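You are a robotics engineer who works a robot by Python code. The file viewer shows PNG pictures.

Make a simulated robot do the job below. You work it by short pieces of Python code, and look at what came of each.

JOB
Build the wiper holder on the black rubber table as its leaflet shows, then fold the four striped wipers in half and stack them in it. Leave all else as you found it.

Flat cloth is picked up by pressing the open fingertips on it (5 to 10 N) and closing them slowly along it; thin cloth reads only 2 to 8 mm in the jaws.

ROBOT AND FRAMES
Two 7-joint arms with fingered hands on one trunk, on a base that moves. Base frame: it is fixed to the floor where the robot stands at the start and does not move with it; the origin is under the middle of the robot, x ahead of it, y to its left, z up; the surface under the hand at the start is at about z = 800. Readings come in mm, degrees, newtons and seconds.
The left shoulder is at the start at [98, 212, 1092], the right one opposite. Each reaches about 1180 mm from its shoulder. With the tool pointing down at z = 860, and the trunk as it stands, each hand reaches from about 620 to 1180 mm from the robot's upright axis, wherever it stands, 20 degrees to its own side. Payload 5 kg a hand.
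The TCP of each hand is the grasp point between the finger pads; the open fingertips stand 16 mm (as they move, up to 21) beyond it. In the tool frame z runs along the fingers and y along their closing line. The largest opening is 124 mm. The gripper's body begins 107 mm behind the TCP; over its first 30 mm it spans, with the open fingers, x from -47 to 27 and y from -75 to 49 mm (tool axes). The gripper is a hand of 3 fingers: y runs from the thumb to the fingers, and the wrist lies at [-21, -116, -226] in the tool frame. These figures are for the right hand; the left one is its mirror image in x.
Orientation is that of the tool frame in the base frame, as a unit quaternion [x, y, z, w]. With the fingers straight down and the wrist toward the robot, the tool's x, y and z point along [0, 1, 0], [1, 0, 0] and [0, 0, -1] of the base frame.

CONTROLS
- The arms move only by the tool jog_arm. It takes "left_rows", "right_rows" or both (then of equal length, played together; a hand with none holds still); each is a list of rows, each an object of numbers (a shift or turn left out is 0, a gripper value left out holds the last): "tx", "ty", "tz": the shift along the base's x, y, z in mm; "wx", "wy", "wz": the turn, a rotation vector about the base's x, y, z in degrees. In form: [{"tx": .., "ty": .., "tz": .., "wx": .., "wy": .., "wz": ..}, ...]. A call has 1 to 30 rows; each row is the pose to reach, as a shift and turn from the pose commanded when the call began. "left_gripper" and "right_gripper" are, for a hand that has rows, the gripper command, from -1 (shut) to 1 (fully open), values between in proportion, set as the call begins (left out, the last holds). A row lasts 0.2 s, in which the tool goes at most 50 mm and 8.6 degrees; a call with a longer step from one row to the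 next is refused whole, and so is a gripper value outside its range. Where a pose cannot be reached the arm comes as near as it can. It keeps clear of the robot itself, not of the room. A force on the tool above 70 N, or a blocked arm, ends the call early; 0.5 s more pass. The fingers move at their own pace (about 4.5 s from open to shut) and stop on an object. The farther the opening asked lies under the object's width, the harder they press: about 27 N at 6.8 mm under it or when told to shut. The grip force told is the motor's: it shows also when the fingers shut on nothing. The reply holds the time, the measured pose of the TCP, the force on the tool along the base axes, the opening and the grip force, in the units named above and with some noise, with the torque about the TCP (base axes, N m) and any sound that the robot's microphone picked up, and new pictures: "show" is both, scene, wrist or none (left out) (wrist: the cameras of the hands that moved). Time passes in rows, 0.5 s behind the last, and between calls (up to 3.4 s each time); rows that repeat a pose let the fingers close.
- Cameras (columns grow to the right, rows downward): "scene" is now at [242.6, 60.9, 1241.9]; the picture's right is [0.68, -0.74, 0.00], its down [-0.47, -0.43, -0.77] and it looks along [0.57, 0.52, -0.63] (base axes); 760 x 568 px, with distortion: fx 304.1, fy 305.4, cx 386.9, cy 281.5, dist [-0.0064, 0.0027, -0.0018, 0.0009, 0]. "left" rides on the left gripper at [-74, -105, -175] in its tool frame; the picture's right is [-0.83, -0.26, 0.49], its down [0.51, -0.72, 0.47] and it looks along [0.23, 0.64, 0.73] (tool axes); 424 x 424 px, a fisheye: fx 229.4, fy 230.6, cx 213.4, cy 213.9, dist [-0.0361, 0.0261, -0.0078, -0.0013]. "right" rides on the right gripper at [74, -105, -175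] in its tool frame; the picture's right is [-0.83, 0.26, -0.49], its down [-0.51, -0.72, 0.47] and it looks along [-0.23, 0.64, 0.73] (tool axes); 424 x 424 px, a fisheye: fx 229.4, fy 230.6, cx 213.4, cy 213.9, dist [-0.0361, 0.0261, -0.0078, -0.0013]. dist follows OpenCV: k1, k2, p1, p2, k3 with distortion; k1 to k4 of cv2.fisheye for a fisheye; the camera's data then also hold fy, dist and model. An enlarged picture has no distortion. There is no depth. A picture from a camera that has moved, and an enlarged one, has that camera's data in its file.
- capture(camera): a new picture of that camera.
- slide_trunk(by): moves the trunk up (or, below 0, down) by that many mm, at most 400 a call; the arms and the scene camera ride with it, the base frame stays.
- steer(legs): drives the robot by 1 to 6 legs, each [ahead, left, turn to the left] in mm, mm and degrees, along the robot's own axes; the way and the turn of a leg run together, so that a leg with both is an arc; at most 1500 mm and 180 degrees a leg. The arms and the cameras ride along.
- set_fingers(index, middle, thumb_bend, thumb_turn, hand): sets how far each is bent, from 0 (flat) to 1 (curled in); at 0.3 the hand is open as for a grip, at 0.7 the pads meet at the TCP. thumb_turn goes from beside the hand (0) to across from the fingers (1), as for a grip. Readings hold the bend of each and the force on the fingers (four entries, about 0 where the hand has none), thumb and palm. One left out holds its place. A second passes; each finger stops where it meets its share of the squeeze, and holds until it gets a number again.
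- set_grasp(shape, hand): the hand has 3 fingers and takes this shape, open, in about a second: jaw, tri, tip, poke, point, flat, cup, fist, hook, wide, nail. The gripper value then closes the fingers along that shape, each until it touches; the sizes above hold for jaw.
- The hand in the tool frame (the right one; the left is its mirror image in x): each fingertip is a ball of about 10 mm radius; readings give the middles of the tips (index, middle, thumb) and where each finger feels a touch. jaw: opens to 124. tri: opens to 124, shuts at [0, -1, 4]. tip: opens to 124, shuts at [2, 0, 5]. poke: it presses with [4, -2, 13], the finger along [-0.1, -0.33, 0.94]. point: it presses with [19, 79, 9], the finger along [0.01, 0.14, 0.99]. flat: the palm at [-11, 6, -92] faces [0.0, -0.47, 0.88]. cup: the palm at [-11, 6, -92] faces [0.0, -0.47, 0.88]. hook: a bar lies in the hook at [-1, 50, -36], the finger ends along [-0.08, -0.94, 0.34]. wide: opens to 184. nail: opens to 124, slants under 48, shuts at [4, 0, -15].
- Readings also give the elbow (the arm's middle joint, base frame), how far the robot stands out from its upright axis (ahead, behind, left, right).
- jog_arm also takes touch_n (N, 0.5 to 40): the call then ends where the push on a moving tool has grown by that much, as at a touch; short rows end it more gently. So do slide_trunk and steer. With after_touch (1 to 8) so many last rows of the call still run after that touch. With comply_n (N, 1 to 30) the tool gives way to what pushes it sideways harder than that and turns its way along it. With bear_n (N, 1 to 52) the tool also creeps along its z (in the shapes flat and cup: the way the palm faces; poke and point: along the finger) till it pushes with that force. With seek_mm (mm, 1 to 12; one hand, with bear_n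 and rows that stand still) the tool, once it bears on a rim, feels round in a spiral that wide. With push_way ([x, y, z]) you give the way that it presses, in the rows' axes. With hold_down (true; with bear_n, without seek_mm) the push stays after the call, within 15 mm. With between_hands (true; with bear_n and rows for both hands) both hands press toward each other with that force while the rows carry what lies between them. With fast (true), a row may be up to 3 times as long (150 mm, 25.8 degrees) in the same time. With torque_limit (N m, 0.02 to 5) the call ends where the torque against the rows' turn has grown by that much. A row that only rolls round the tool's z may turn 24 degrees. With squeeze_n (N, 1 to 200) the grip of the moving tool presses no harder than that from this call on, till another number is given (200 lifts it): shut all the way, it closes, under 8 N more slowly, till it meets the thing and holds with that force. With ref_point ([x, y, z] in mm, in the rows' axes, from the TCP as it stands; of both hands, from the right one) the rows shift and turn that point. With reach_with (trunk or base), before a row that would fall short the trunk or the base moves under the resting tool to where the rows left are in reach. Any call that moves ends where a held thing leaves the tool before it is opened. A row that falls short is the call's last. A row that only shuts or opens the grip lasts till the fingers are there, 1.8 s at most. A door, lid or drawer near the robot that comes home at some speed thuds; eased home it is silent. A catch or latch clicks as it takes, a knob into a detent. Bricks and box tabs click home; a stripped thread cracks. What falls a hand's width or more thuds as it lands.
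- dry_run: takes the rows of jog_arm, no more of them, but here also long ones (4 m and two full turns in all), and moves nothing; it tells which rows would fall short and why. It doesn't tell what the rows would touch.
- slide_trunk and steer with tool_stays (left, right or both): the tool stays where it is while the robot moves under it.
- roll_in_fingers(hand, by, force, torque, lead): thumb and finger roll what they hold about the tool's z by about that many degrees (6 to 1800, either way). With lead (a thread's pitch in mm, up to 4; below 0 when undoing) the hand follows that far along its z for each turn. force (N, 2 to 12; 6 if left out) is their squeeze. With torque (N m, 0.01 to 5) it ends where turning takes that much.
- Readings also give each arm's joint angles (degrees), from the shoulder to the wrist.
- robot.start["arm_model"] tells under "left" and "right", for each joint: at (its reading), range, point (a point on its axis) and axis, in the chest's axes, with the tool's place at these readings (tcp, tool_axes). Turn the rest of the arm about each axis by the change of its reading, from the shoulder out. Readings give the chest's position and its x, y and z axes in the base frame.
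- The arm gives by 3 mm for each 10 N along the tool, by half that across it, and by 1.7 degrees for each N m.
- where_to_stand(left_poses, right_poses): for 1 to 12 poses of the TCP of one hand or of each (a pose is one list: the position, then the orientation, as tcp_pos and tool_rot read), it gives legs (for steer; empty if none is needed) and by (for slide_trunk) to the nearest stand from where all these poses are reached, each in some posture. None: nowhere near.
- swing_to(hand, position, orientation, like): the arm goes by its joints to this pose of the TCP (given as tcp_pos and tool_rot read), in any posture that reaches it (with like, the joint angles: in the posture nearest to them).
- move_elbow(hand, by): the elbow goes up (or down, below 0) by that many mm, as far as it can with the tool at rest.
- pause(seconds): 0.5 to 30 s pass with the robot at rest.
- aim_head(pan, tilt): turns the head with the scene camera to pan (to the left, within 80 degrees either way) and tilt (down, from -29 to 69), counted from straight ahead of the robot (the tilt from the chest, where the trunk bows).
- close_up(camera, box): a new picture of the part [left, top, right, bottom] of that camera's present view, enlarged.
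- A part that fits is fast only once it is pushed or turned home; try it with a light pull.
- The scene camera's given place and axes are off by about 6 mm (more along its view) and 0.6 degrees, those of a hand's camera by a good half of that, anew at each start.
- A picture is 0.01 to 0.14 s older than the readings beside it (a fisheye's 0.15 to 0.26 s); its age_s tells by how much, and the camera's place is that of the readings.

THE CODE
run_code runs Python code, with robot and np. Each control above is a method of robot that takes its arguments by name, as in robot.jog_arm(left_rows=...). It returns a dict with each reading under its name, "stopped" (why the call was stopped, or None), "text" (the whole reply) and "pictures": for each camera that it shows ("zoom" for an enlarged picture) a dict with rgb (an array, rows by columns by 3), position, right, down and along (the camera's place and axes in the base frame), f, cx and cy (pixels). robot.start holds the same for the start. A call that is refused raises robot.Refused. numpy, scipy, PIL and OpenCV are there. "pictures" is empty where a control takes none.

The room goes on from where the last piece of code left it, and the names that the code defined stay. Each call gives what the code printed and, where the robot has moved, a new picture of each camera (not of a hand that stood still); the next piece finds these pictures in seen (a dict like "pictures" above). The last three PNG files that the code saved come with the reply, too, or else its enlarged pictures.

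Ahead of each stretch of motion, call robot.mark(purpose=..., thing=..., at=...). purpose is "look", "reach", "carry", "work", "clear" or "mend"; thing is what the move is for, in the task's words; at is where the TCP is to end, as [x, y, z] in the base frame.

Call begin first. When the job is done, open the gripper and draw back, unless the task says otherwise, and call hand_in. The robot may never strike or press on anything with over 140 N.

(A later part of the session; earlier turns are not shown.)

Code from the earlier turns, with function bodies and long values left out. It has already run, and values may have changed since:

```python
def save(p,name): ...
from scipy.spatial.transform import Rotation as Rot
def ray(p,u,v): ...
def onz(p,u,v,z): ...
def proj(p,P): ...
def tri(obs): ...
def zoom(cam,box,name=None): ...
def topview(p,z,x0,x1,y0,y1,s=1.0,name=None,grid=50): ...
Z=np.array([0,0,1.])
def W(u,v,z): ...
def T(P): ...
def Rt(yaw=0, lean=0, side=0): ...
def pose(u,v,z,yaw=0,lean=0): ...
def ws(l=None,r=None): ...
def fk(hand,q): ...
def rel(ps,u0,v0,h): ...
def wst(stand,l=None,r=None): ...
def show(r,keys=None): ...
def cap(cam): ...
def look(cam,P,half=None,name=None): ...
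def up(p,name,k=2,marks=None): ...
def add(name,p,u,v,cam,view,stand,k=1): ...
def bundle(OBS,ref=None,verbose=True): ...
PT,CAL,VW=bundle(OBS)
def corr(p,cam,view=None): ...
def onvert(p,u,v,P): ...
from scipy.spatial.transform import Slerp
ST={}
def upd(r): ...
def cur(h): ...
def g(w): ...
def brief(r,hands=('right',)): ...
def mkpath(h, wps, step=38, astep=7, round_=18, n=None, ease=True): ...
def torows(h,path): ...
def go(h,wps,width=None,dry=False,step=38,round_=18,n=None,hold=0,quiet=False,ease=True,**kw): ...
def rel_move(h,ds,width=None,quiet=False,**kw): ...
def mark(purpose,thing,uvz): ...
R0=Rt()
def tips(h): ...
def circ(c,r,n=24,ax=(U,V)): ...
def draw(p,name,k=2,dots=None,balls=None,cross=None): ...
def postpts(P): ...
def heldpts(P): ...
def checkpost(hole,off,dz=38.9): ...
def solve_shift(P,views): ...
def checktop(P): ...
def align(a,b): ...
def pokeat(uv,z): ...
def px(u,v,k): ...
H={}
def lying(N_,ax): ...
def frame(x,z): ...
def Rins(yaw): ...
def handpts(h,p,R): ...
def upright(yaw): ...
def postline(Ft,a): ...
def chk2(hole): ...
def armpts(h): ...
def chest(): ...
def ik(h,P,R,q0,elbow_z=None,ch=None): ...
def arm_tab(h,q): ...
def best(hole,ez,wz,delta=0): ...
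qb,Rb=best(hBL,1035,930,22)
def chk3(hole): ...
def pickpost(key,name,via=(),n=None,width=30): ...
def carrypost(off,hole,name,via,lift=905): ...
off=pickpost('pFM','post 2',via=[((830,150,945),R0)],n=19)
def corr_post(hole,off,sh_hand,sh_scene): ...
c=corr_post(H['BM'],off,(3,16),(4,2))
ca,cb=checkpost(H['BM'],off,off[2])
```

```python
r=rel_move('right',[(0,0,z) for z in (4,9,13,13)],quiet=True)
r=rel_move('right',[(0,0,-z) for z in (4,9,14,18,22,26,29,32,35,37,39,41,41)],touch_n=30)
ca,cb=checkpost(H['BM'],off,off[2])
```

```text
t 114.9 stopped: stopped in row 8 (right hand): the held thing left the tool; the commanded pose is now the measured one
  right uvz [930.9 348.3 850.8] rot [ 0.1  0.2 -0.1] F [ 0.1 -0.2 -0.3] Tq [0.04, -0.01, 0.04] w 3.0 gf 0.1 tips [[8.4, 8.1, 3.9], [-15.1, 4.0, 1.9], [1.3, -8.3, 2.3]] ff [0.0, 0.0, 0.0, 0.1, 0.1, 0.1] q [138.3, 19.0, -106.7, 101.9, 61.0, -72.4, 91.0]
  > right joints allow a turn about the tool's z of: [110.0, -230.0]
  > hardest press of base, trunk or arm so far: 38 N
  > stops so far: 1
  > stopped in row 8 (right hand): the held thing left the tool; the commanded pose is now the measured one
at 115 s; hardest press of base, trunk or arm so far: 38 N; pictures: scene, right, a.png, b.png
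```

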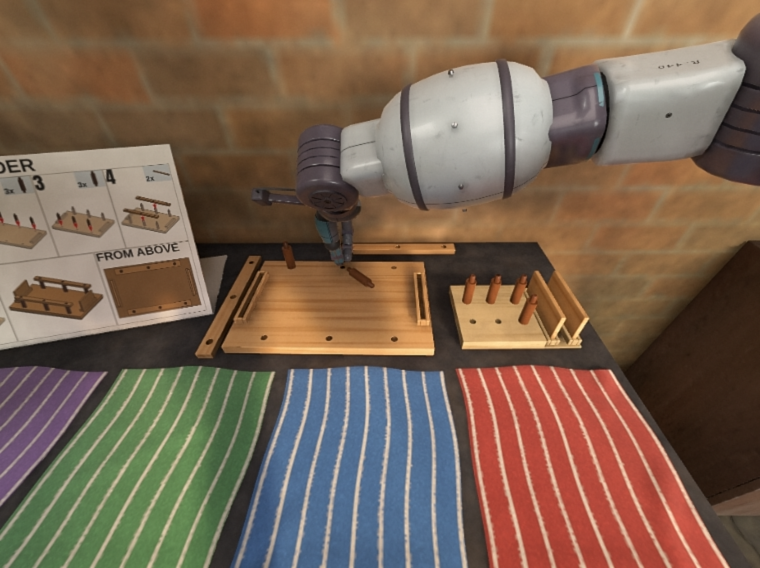

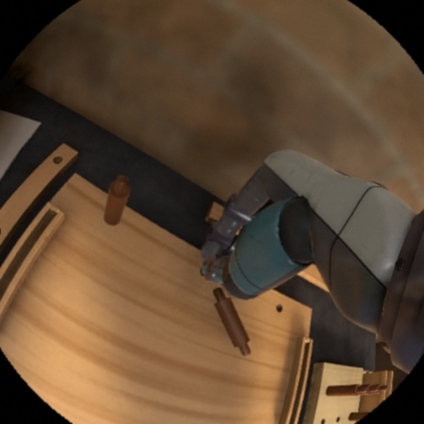

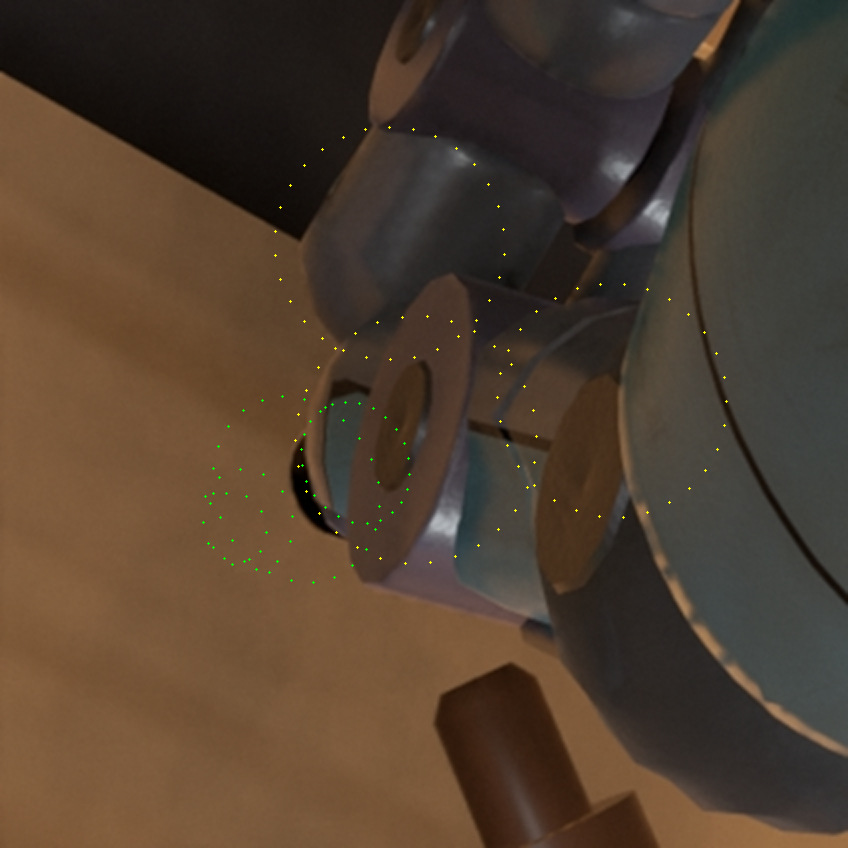

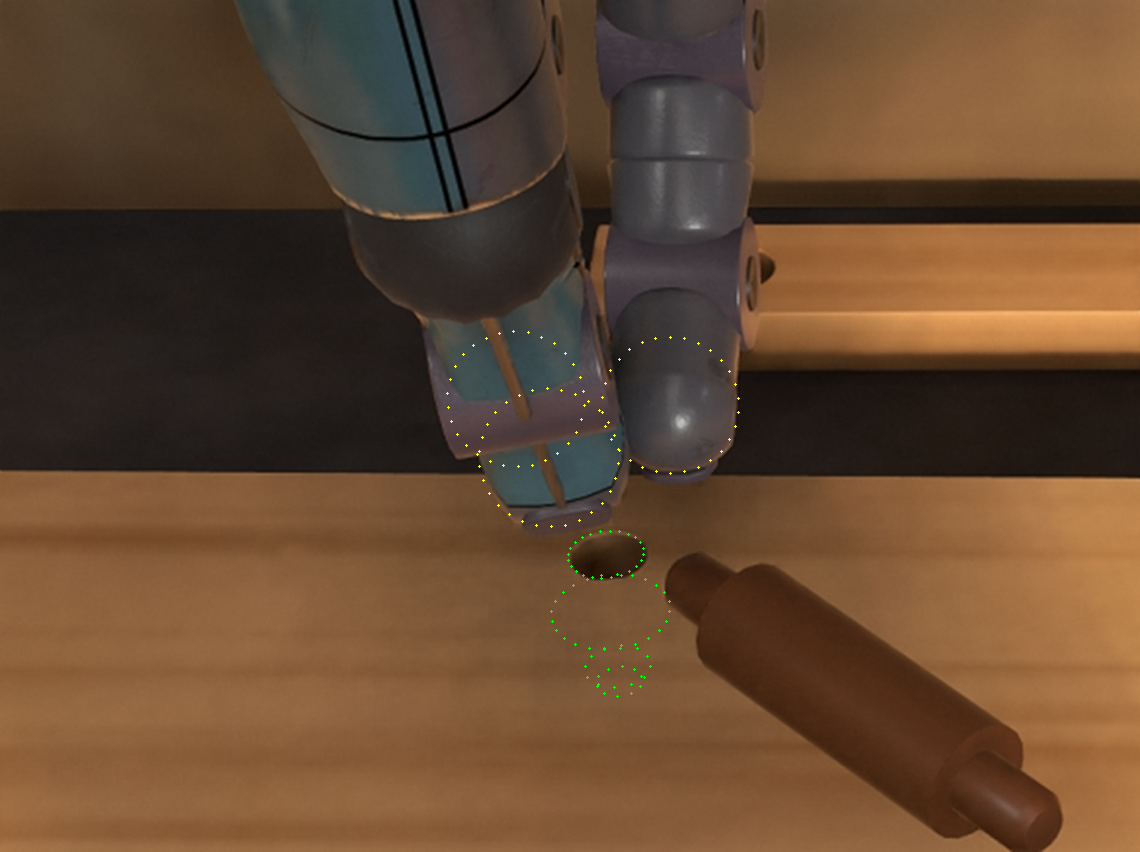

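```python
mark('mend','fallen post 2',(900,320,900))
Rtmp=Rt(-20)
r=go('right',[((925,345,885),R0),((895,325,905),Rtmp)],step=30,round_=8,quiet=True)
r=upd(robot.set_grasp(shape='nail',hand='right'))
a=look('right',W(895,310,833),55); ca=corr(a,'right'); draw(ca,'a.png',2)
b=look('scene',W(895,310,833),40); cb=corr(b,'scene'); draw(cb,'b.png',1.5);
```

```text
at 118 s; hardest press of base, trunk or arm so far: 38 N; pictures: scene, right, a.png, b.png
```

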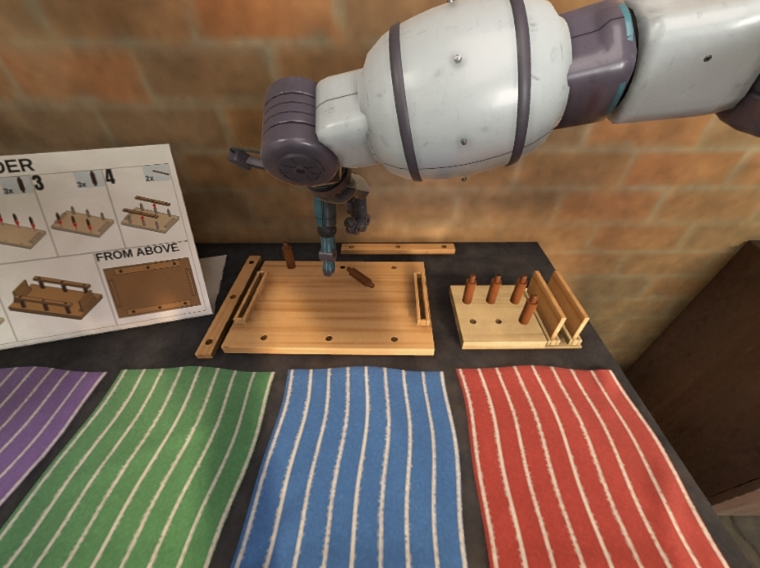

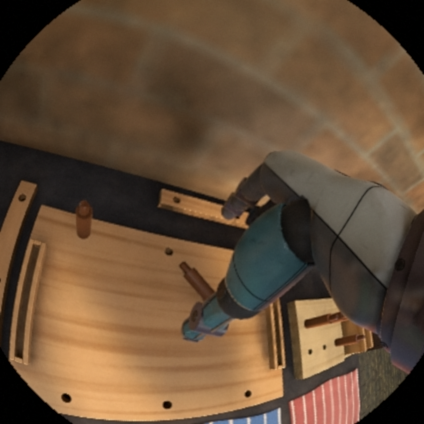

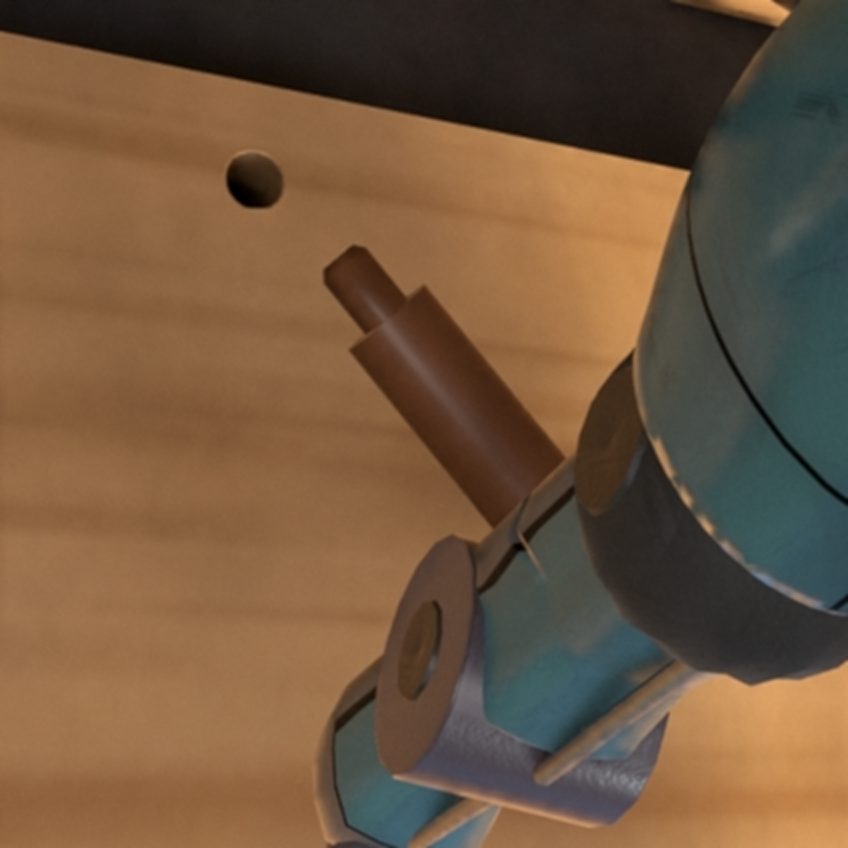

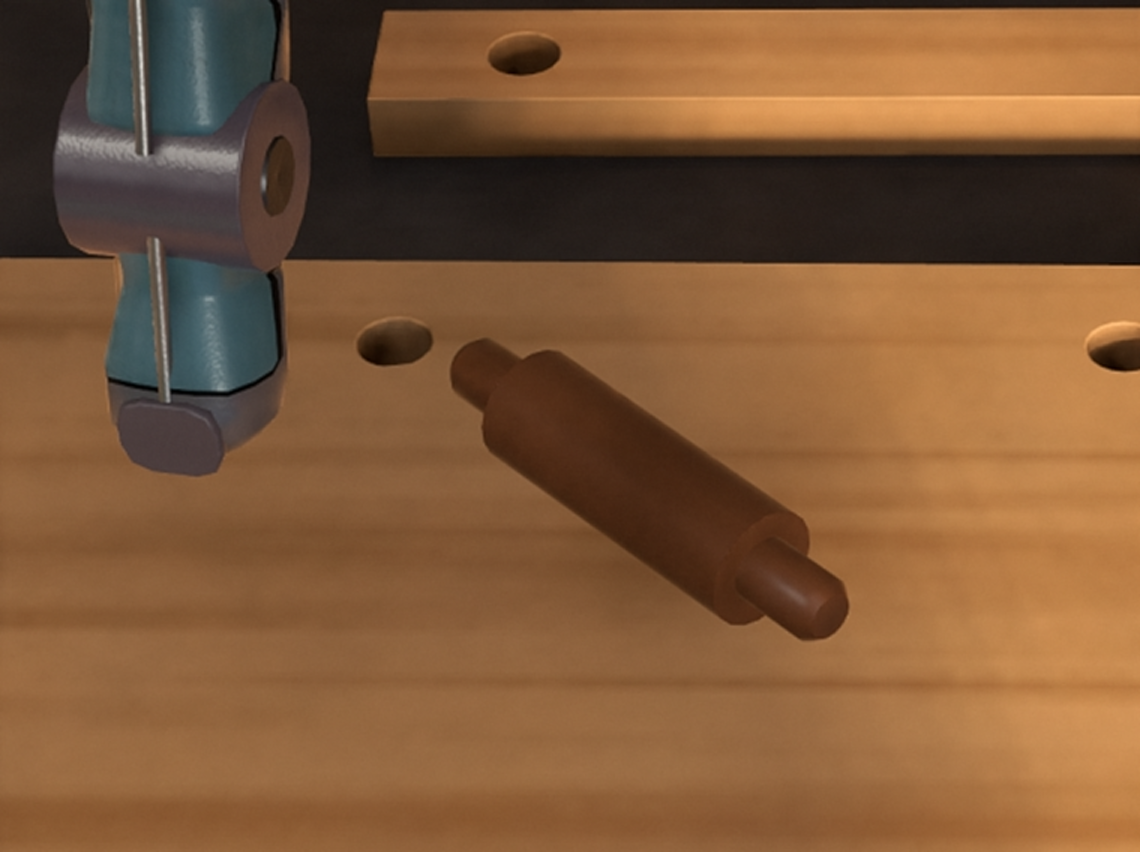

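```python
H['BM']=onz(cb,*px(395,341,1.5),823.8); print(T(H['BM']),T(onz(ca,*px(254,179,2),823.8)))
N_=onz(cb,*px(473,361,1.5),832.8); F_=onz(cb,*px(829,615,1.5),832.8); ax=(F_-N_)/np.linalg.norm(F_-N_); print(T(N_),T(onz(ca,*px(339,260,2),832.8)),T(F_),np.linalg.norm(F_-N_))
N_=F_-77*ax
Rq=frame(-ax,-Z)*Rot.from_euler('y',-9,degrees=True)*Rot.from_euler('x',-2,degrees=True)
mid=np.array([4,-0.4,-15.6])
gp=T(N_+25*ax+[0,0,15]-Rq.apply(mid)); print(gp)
wp=[((gp[0],gp[1],gp[2]+45),Rq),(tuple(gp),Rq)]
x=go('right',wp,n=18,round_=8,dry=True)
qq,e,pts_=ik('right',W(*gp),Rq,np.array(ST['right_joint angles']),1200); print(qq,e,pts_[[3,5]])
mark('mend','fallen post 2',gp-[0,0,15])
r=go('right',wp,n=18,round_=8,width=28); print(armpts('right')[[3,5]])
a=look('right',N_+35*ax,50); ca=corr(a,'right'); draw(ca,'a.png',2,lying(N_,ax),tips('right'))
b=look('scene',N_+35*ax,35); cb=corr(b,'scene'); draw(cb,'b.png',1.5,lying(N_,ax),tips('right')); print([T(t) for t in tips('right')])
```

```text
[930.7 344.1 823.8] [931.3 344.7 823.8]
[914.8 330.1 832.8] [914.6 330.8 832.8] [859.7 276.2 832.8] 77.06802281935974
[893.  307.4 833. ]
18 every row is in reach
right fingertips at the last pose, as now bent (base frame): [[881.0, 425.0, 832.0], [814.0, 466.0, 889.0], [763.0, 506.0, 829.0]]
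[ 140.5    8.2 -111.8   94.9   77.7 -100.3  126. ] 4.4158127803727175e-05 [[ 718.1   -1.8 1200. ]
 [ 816.3  405.2 1054.9]]
t 122.0 stopped: None
  right uvz [893.4 307.3 832. ] rot [ -9.4   1.7 -45.3] F [ 0.1 -0.6  0.3] Tq [0.1, 0.05, 0.04] w 28.7 gf 0.0 tips [[5.1, 23.4, -15.2], [-13.1, -4.4, -55.3], [2.1, -25.5, -15.7]] ff [0.0, 0.0, 0.0, 0.1, 0.1, 0.1] q [137.7, 9.0, -109.1, 94.6, 75.0, -102.9, 125.2]
  > right joints allow a turn about the tool's z of: [80.0, -270.0]
  > hardest press of base, trunk or arm so far: 38 N
  > stops so far: 1
[[ 721.    -7.4 1182. ]
 [ 816.7  405.8 1053.7]]
[array([914.8, 296.3, 847. ]), array([885.9, 308.9, 888.5]), array([878.3, 329. , 846.3])]
at 122 s; hardest press of base, trunk or arm so far: 38 N; pictures: scene, right, a.png, b.png
```

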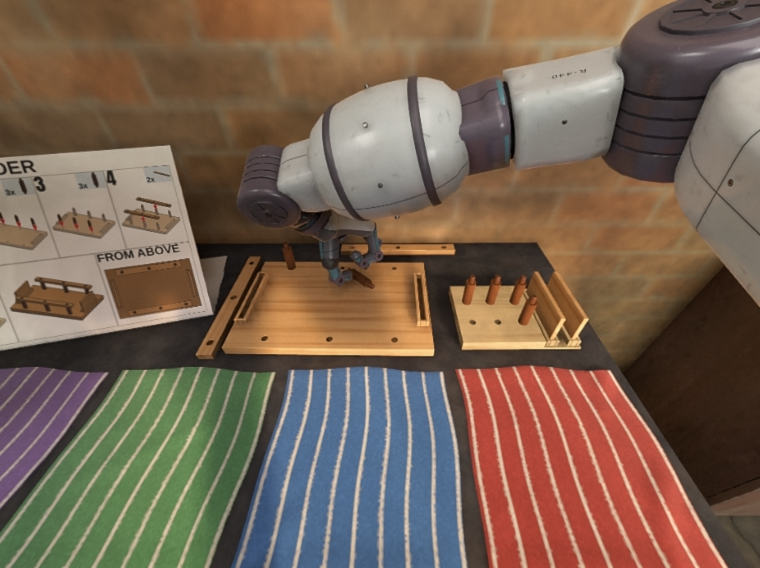

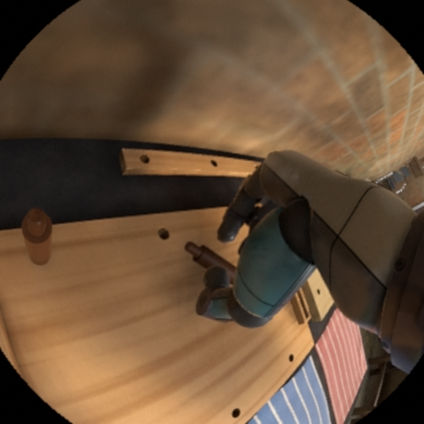

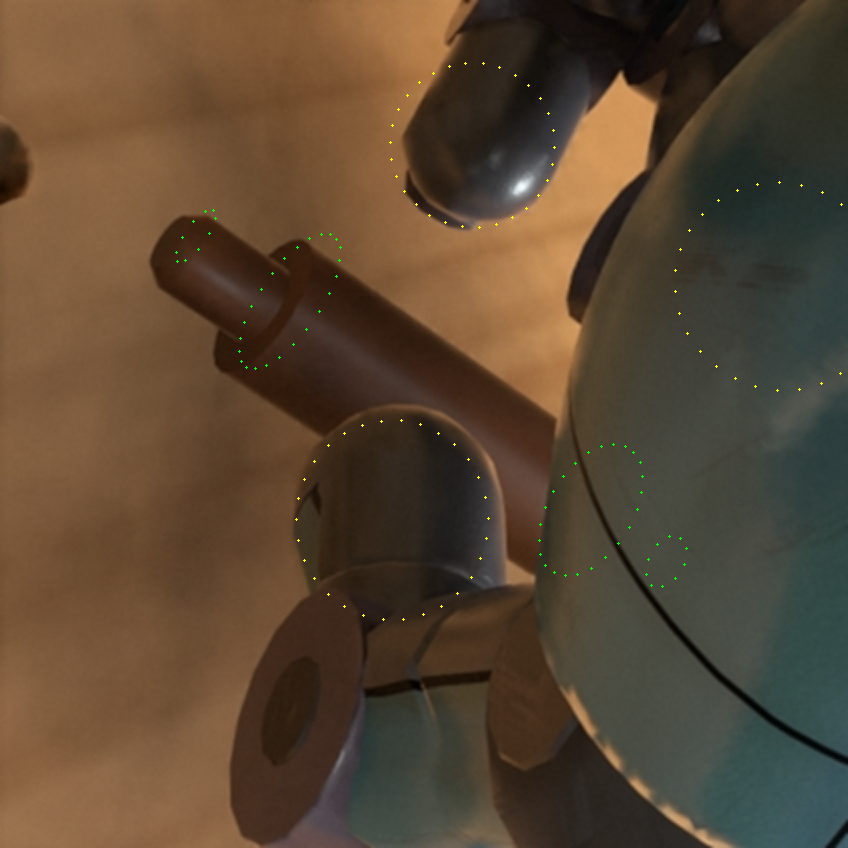

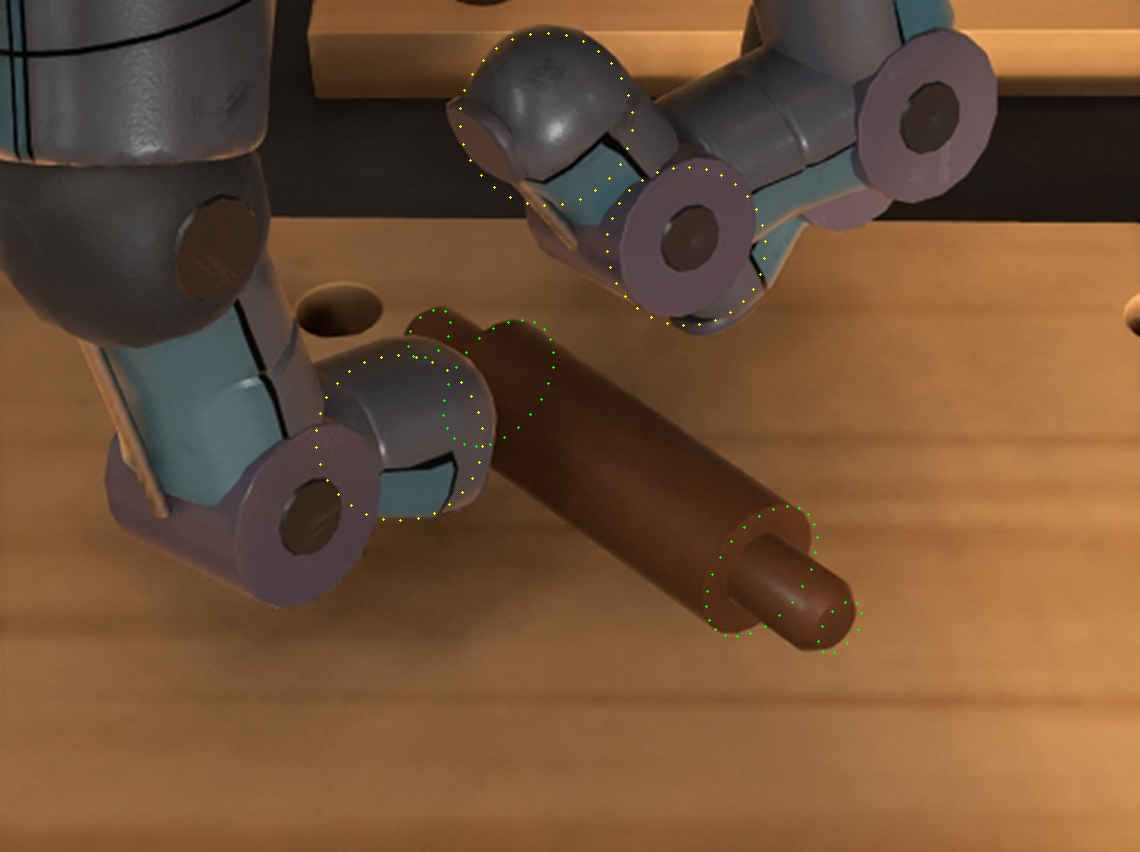

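```python
d=T(Rq.apply([2,-1.5,0])); d[2]=0
r=rel_move('right',[(d[0],d[1],-z) for z in (4,8,12,15,18,20,22)],touch_n=3); print([T(t) for t in tips('right')])
r=rel_move('right',[(0,0,0)]*12,width=0,squeeze_n=5,bear_n=3); print([T(t) for t in tips('right')])
if r['right_gripper_width']>8:
    r=rel_move('right',[(0,0,z) for z in (4,10,18,26,34)])
a=look('right',N_+35*ax+[0,0,30],50); ca=corr(a,'right'); draw(ca,'a.png',2,lying(N_+[0,0,33],ax),tips('right'))
b=look('scene',N_+35*ax+[0,0,30],40); cb=corr(b,'scene'); draw(cb,'b.png',1.5,lying(N_+[0,0,33],ax),tips('right')); print([T(t) for t in tips('right')])
```

```text
t 123.7 stopped: stopped in row 6 (right hand): the force on the tool changed by as much as was asked; the commanded pose now lies on the row's line, as far along as the tool got
  right uvz [893.8 310.2 818.8] rot [ -9.4   1.5 -45.3] F [ 0.6 -0.3  1.6] Tq [0.04, 0.02, 0.01] w 28.1 gf 0.3 tips [[3.7, 24.3, -13.5], [-13.1, -4.4, -55.3], [2.1, -25.5, -15.7]] ff [1.4, 0.0, 0.0, 0.0, 0.0, 0.0] q [136.5, 8.6, -109.3, 94.2, 74.0, -102.6, 125.7]
  > right joints allow a turn about the tool's z of: [80.0, -270.0]
  > hardest press of base, trunk or arm so far: 38 N
  > stops so far: 1
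  > stopped in row 6 (right hand): the force on the tool changed by as much as was asked; the commanded pose now lies on the row's line, as far along as the tool got
[array([914.7, 297.4, 832.5]), array([886.2, 311.8, 875.3]), array([878.7, 331.9, 833. ])]
t 127.1 stopped: None
  right uvz [893.5 310.4 818.4] rot [ -9.4   1.5 -45.3] F [ 0.  -0.3  2.8] Tq [0.06, 0.04, 0.01] w 12.2 gf 4.9 tips [[6.1, 14.0, -15.5], [-13.2, -3.9, -69.2], [1.6, -18.3, -17.1]] ff [6.9, 0.0, 0.0, 0.1, 4.7, 0.0] q [136.5, 8.6, -109.3, 94.3, 73.9, -102.6, 125.7]
  > right joints allow a turn about the tool's z of: [80.0, -270.0]
  > hardest press of base, trunk or arm so far: 38 N
  > stops so far: 1
[array([909. , 306.8, 833.3]), array([887.4, 313.5, 888.6]), array([883.2, 326.8, 834.3])]
t 128.5 stopped: None
  right uvz [893.2 309.7 851. ] rot [ -9.3   1.6 -45.3] F [ 0.1 -0.2 -0.1] Tq [0.03, 0.0, 0.01] w 11.9 gf 5.1 tips [[5.6, 14.7, -13.6], [-12.6, -2.8, -69.1], [4.0, -18.7, -16.2]] ff [3.9, 0.0, 0.0, 0.1, 3.8, 0.0] q [138.2, 9.3, -107.3, 94.7, 75.2, -104.5, 124.4]
  > right joints allow a turn about the tool's z of: [80.0, -270.0]
  > hardest press of base, trunk or arm so far: 38 N
  > stops so far: 1
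[array([908.7, 305. , 864.1]), array([888.3, 312.3, 921.1]), array([884.3, 327.9, 865.7])]
at 129 s; hardest press of base, trunk or arm so far: 38 N; pictures: scene, right, a.png, b.png
```

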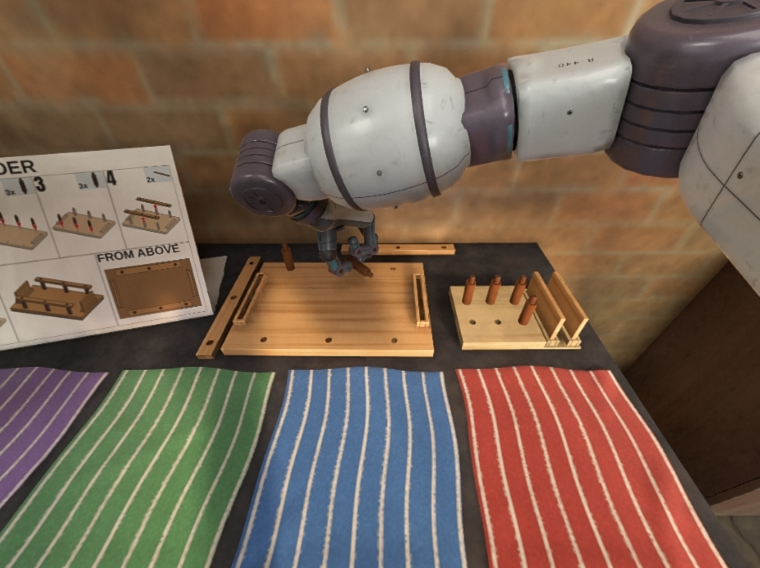

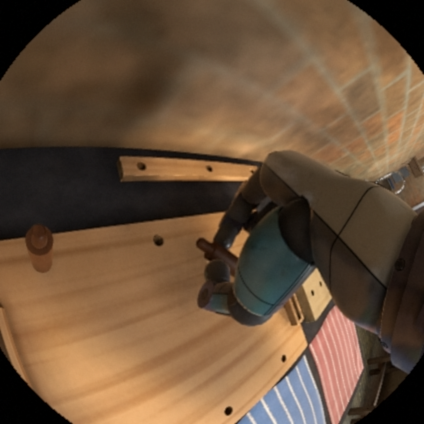

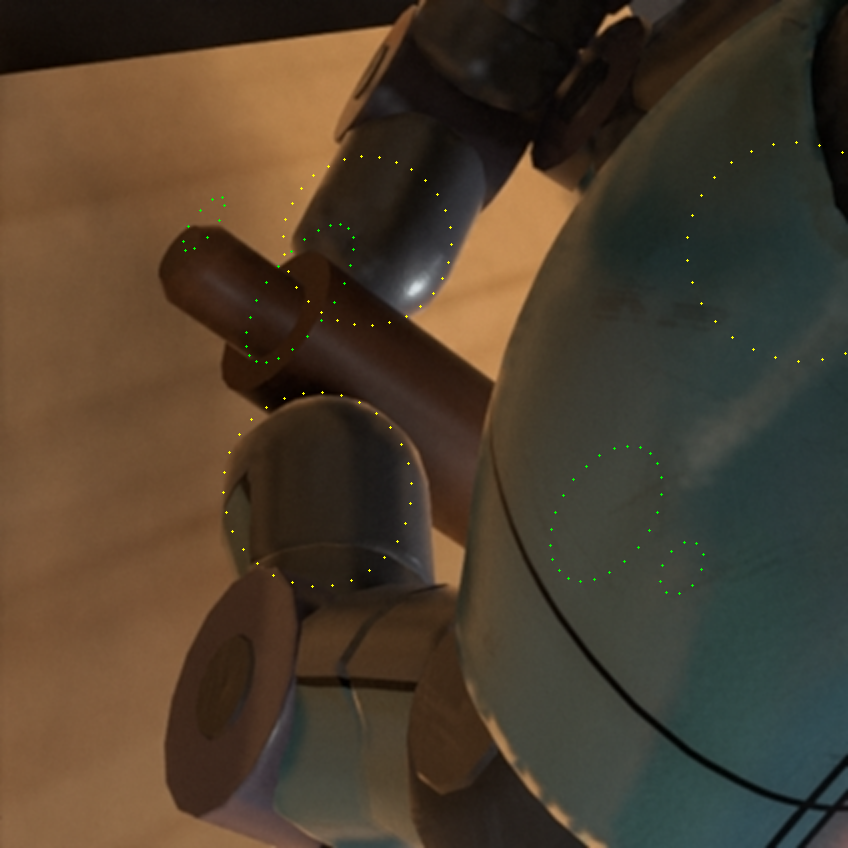

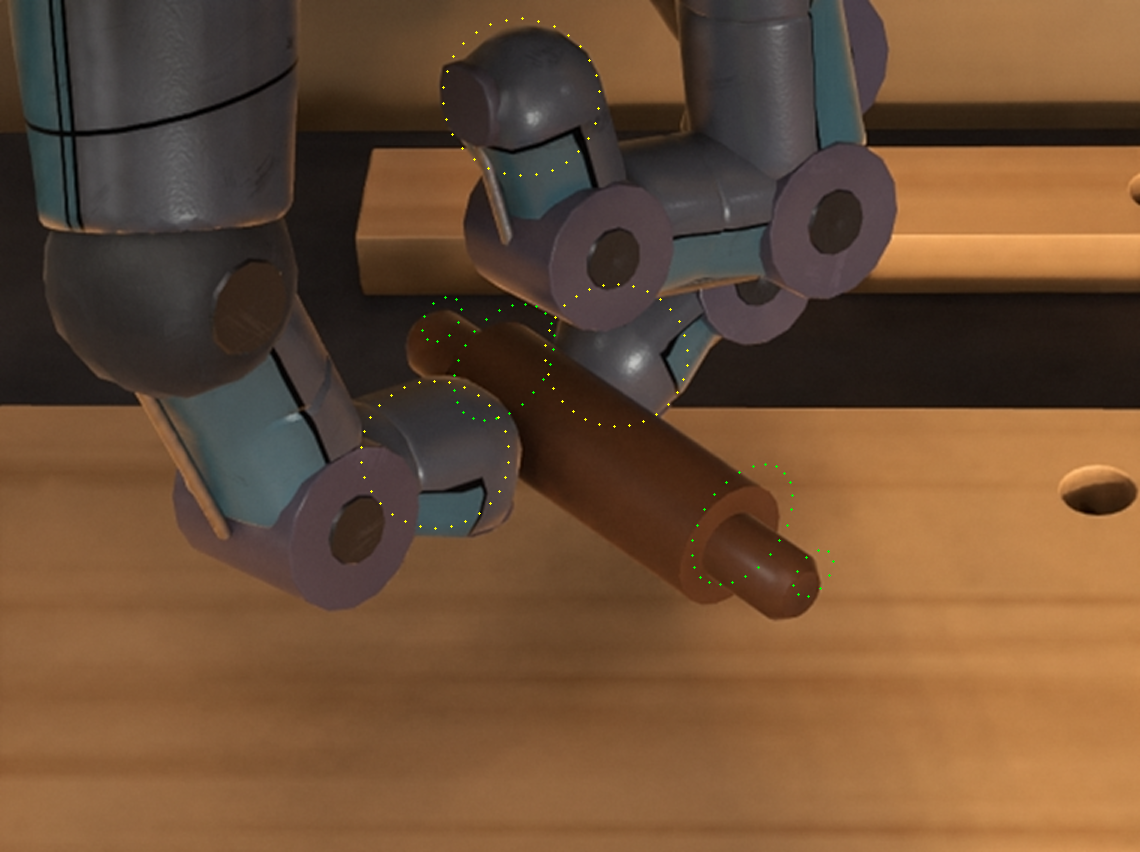

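```python
p,Rc=cur('right')
mid=(tips('right')[0]+tips('right')[2])/2
axT=Rc.inv().apply(ax); NT=Rc.inv().apply(mid-25*ax-p); FT=NT+77*axT; print(NT,axT*100,T(Rb.apply(axT))*100)
hole=H['BM']
tgt=T(hole+[0,0,45]-Rb.apply(FT)); print(tgt)
wp=[((905,325,895),Slerp([0,1],Rot.concatenate([Rc,Rb]))(0.15)),(tuple(tgt),Rb)]
x=go('right',wp,step=30,round_=8,dry=True)
mark('mend','fallen post 2',tgt-[0,0,55])
r=go('right',wp,step=30,round_=8); print(armpts('right')[[3,5]])
def chk3(hole,hl=24,hs=42):
    p,R=cur('right'); Ft=p+R.apply(FT); pl=np.r_[postline(Ft,-R.apply(axT)),circ(hole,5.7)]
    c=(hole+Ft)/2+[0,0,25]
    a=look('left',c,hl); cl=corr(a,'left'); draw(cl,'a.png',2,pl)
    b=look('scene',c,hs); cb=corr(b,'scene'); draw(cb,'b.png',1.5,pl); print(T(Ft)); return cl,cb
cl,cb=chk3(hole,28,55)
```

```text
[ 29.5  -1.8 -18.8] [-98.8  -0.6  15.6] [-11.2 -32.3 -94. ]
[941.7 370.5 906.3]
13 every row is in reach
right fingertips at the last pose, as now bent (base frame): [[872.0, 525.0, 918.0], [847.0, 471.0, 928.0], [838.0, 527.0, 917.0]]
t 131.6 stopped: None
  right uvz [942.4 370.9 905.8] rot [ 60.2  -9.5 -16. ] F [-0.1 -0.1  0. ] Tq [-0.02, 0.01, 0.0] w 11.9 gf 5.1 tips [[5.6, 14.7, -13.6], [-12.6, -2.8, -69.1], [4.0, -18.7, -16.2]] ff [3.8, 0.1, 0.0, 0.0, 3.7, 0.0] q [120.4, 35.8, -96.1, 115.3, 16.7, -49.4, 149.9]
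  > right joints allow a turn about the tool's z of: [100.0, -360.0]
  > hardest press of base, trunk or arm so far: 38 N
  > stops so far: 1
[[ 657.5 -216.6 1052.2]
 [ 768.5  208.8  997.5]]
[931.5 344.2 868.5]
at 132 s; hardest press of base, trunk or arm so far: 38 N; pictures: scene, right, a.png, b.png
```

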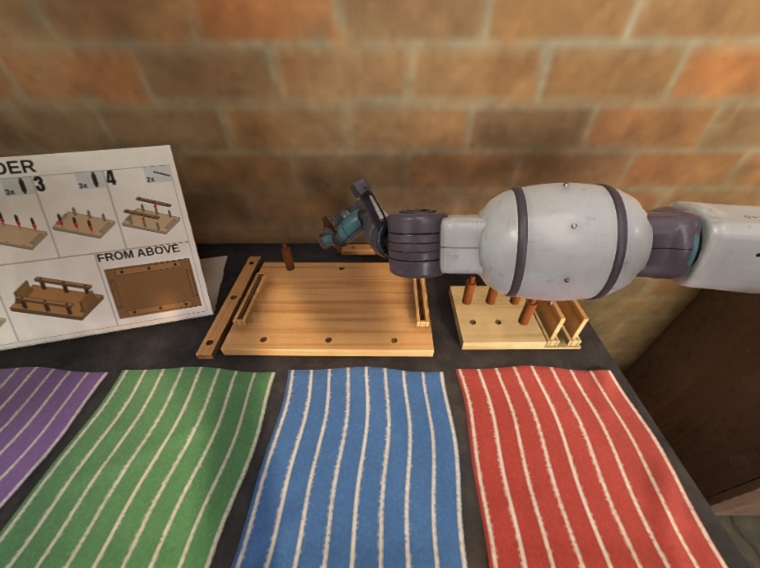

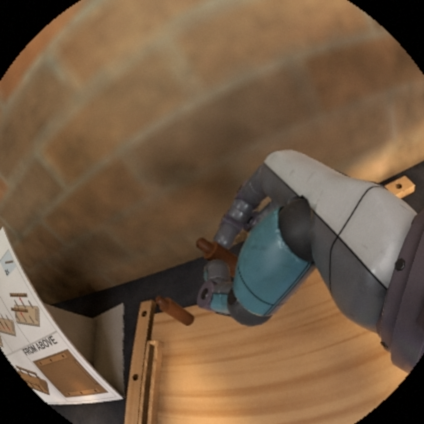

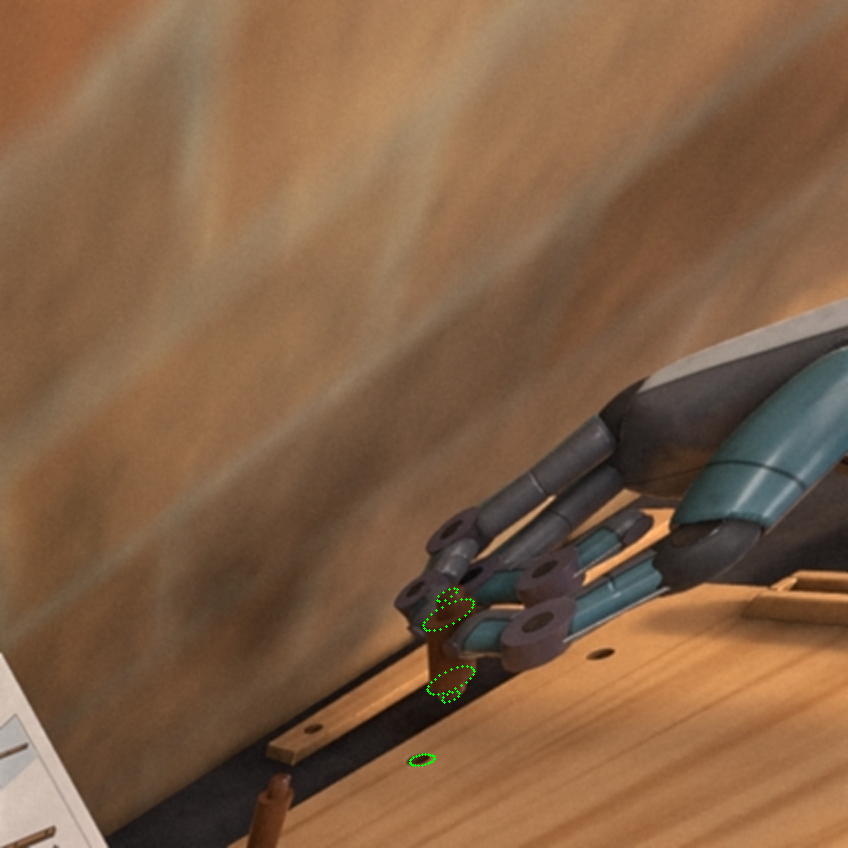

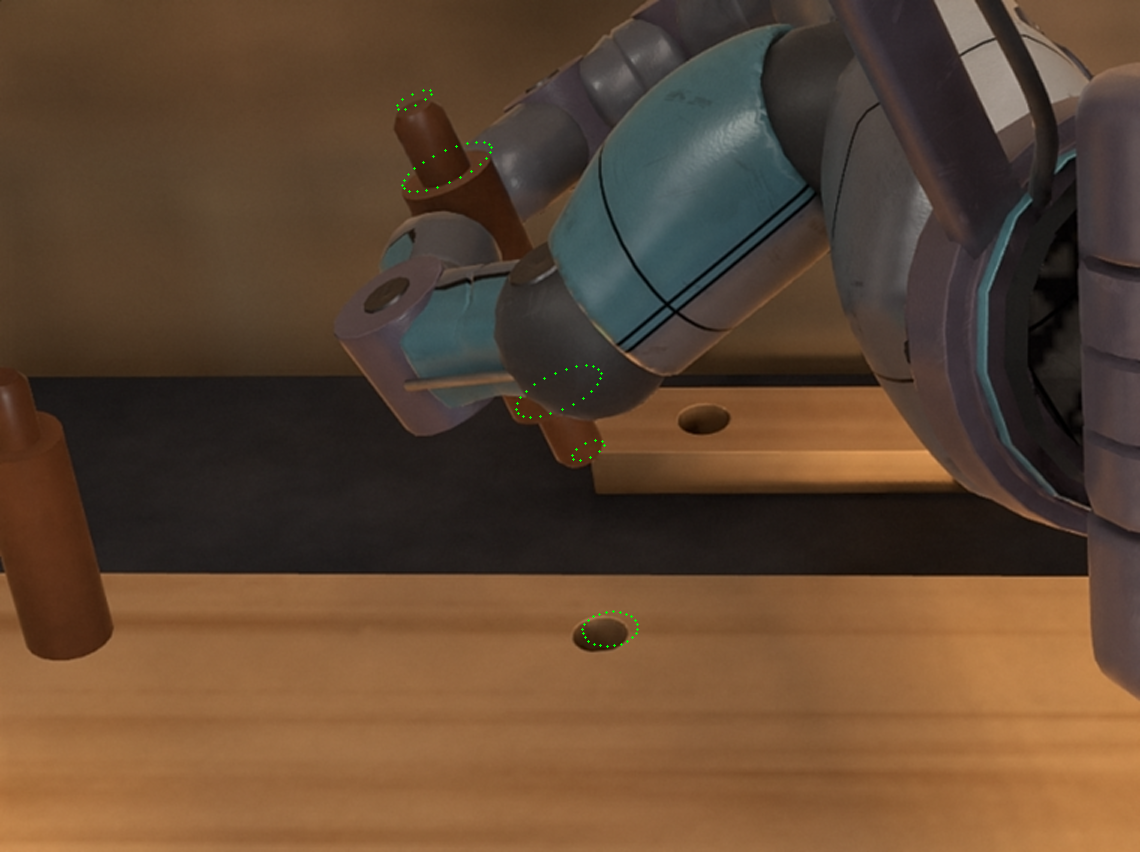

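```python
hole=H['BM']=onz(cb,*px(600,634,1.5),823.8); print(T(hole))
p,R=cur('right')
d,e=solve_shift(p+R.apply(FT),[(cl,2,(1,0)),(cb,1.5,(-4,6))]); print(d,e)
FT=FT+R.inv().apply(W(*d))
tgt=T(hole+W(0,0.5,4)-R.apply(FT))
r=go('right',[(tuple(tgt),R)],n=5); print(armpts('right')[[3,5]])
cl,cb=chk3(hole,14,32)
```

```text
[928.9 346.  823.8]
[-1.5  0.6 -0.1] [ 0.2  0.4  0.1 -0.3]
t 133.1 stopped: None
  right uvz [940.8 372.3 865.6] rot [ 60.4  -9.4 -16. ] F [0.3 0.  0.3] Tq [-0.07, 0.05, 0.03] w 11.9 gf 5.6 tips [[5.6, 14.7, -13.6], [-12.6, -2.8, -69.1], [4.0, -18.7, -16.2]] ff [3.8, 0.1, 0.0, 0.0, 3.9, 0.0] q [113.4, 35.5, -93.2, 114.0, 12.4, -49.2, 148.1]
  > right joints allow a turn about the tool's z of: [100.0, -360.0]
  > hardest press of base, trunk or arm so far: 38 N
  > stops so far: 1
[[ 651.1 -214.5 1005. ]
 [ 767.3  210.2  955.9]]
[928.4 346.3 828.2]
at 133 s; hardest press of base, trunk or arm so far: 38 N; pictures: scene, right, a.png, b.png
```

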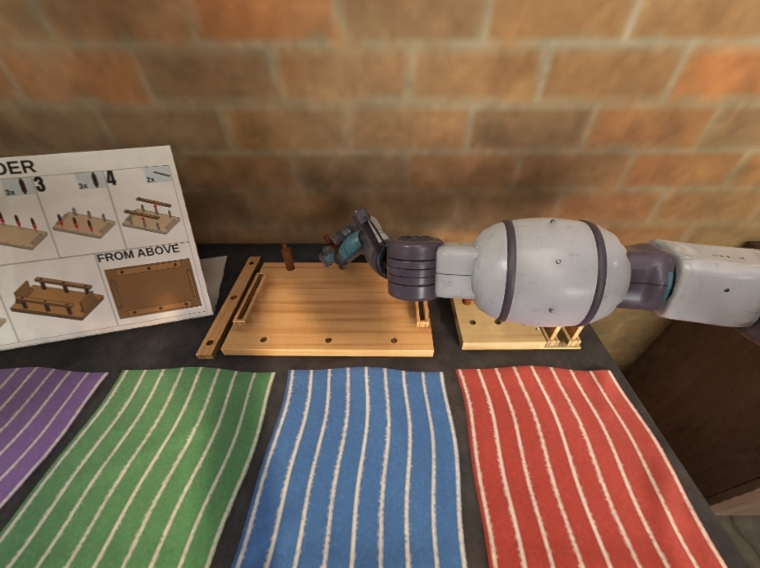

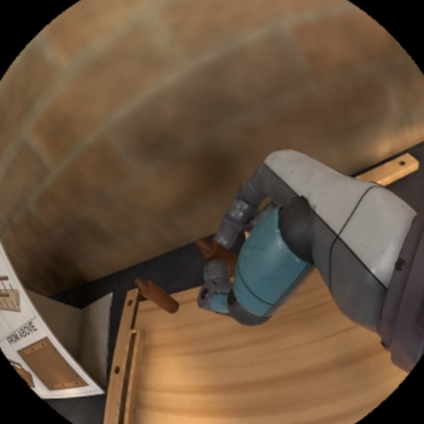

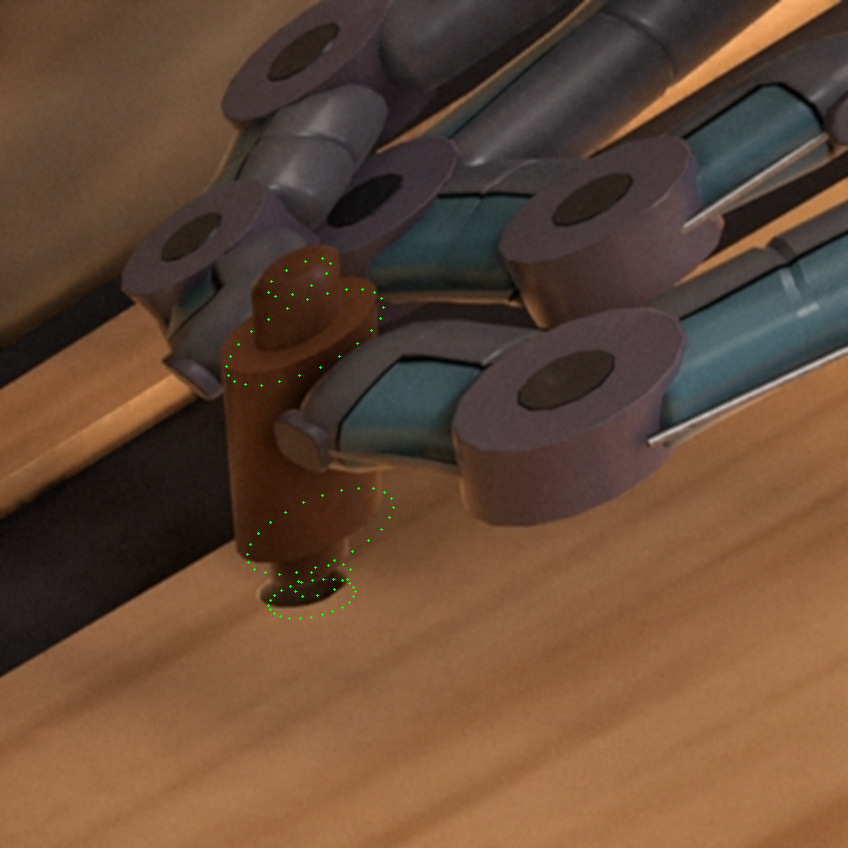

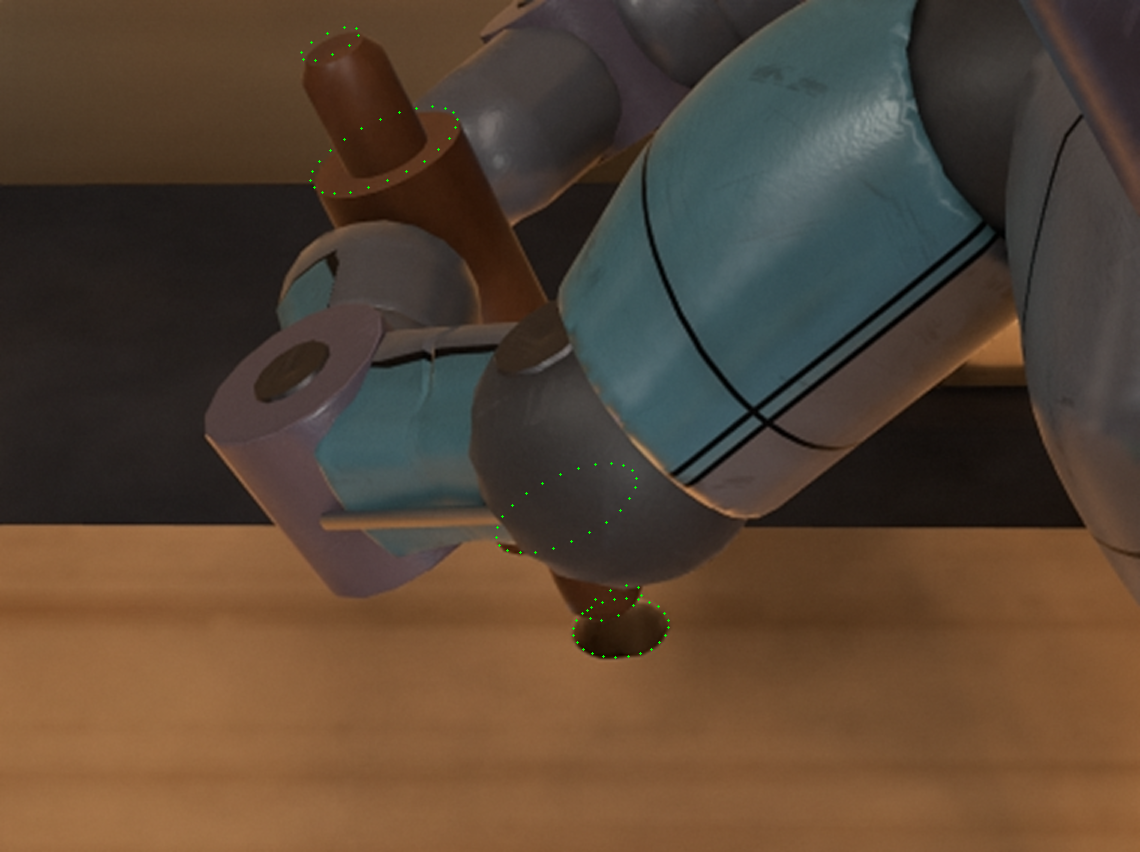

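```python
r=rel_move('right',[(0.3,0,-4.5),(0,-1.2,-8),(-1,-5,-8.2),(-2,-9,-8.8),(-3,-12.5,-10),(-3.7,-15.5,-12),(-4.1,-17.5,-14.5),(-4.1,-17.5,-16)],touch_n=4); print(armpts('right')[[3,5]])
a=look('left',hole+[0,0,25],16); cl=corr(a,'left'); draw(cl,'a.png',2,postpts(hole+[0,0,63.6]))
b=look('scene',hole+[0,0,25],35); cb=corr(b,'scene'); draw(cb,'b.png',1.5,postpts(hole+[0,0,63.6]));
```

```text
t 135.1 stopped: None
  right uvz [936.7 354.9 849.8] rot [ 60.4  -9.4 -16. ] F [-0.  -0.2  1.6] Tq [-0.01, 0.02, 0.03] w 11.9 gf 5.3 tips [[4.8, 13.6, -14.8], [-12.6, -2.8, -69.1], [2.9, -18.8, -15.0]] ff [4.6, 0.1, 0.1, 0.0, 4.7, 0.1] q [111.8, 37.6, -93.4, 114.8, 10.4, -47.9, 148.4]
  > right joints allow a turn about the tool's z of: [110.0, -60.0]
  > hardest press of base, trunk or arm so far: 38 N
  > stops so far: 1
[[ 639.  -229.3  996.2]
 [ 762.8  192.4  940.3]]
at 135 s; hardest press of base, trunk or arm so far: 38 N; pictures: scene, right, a.png, b.png
```

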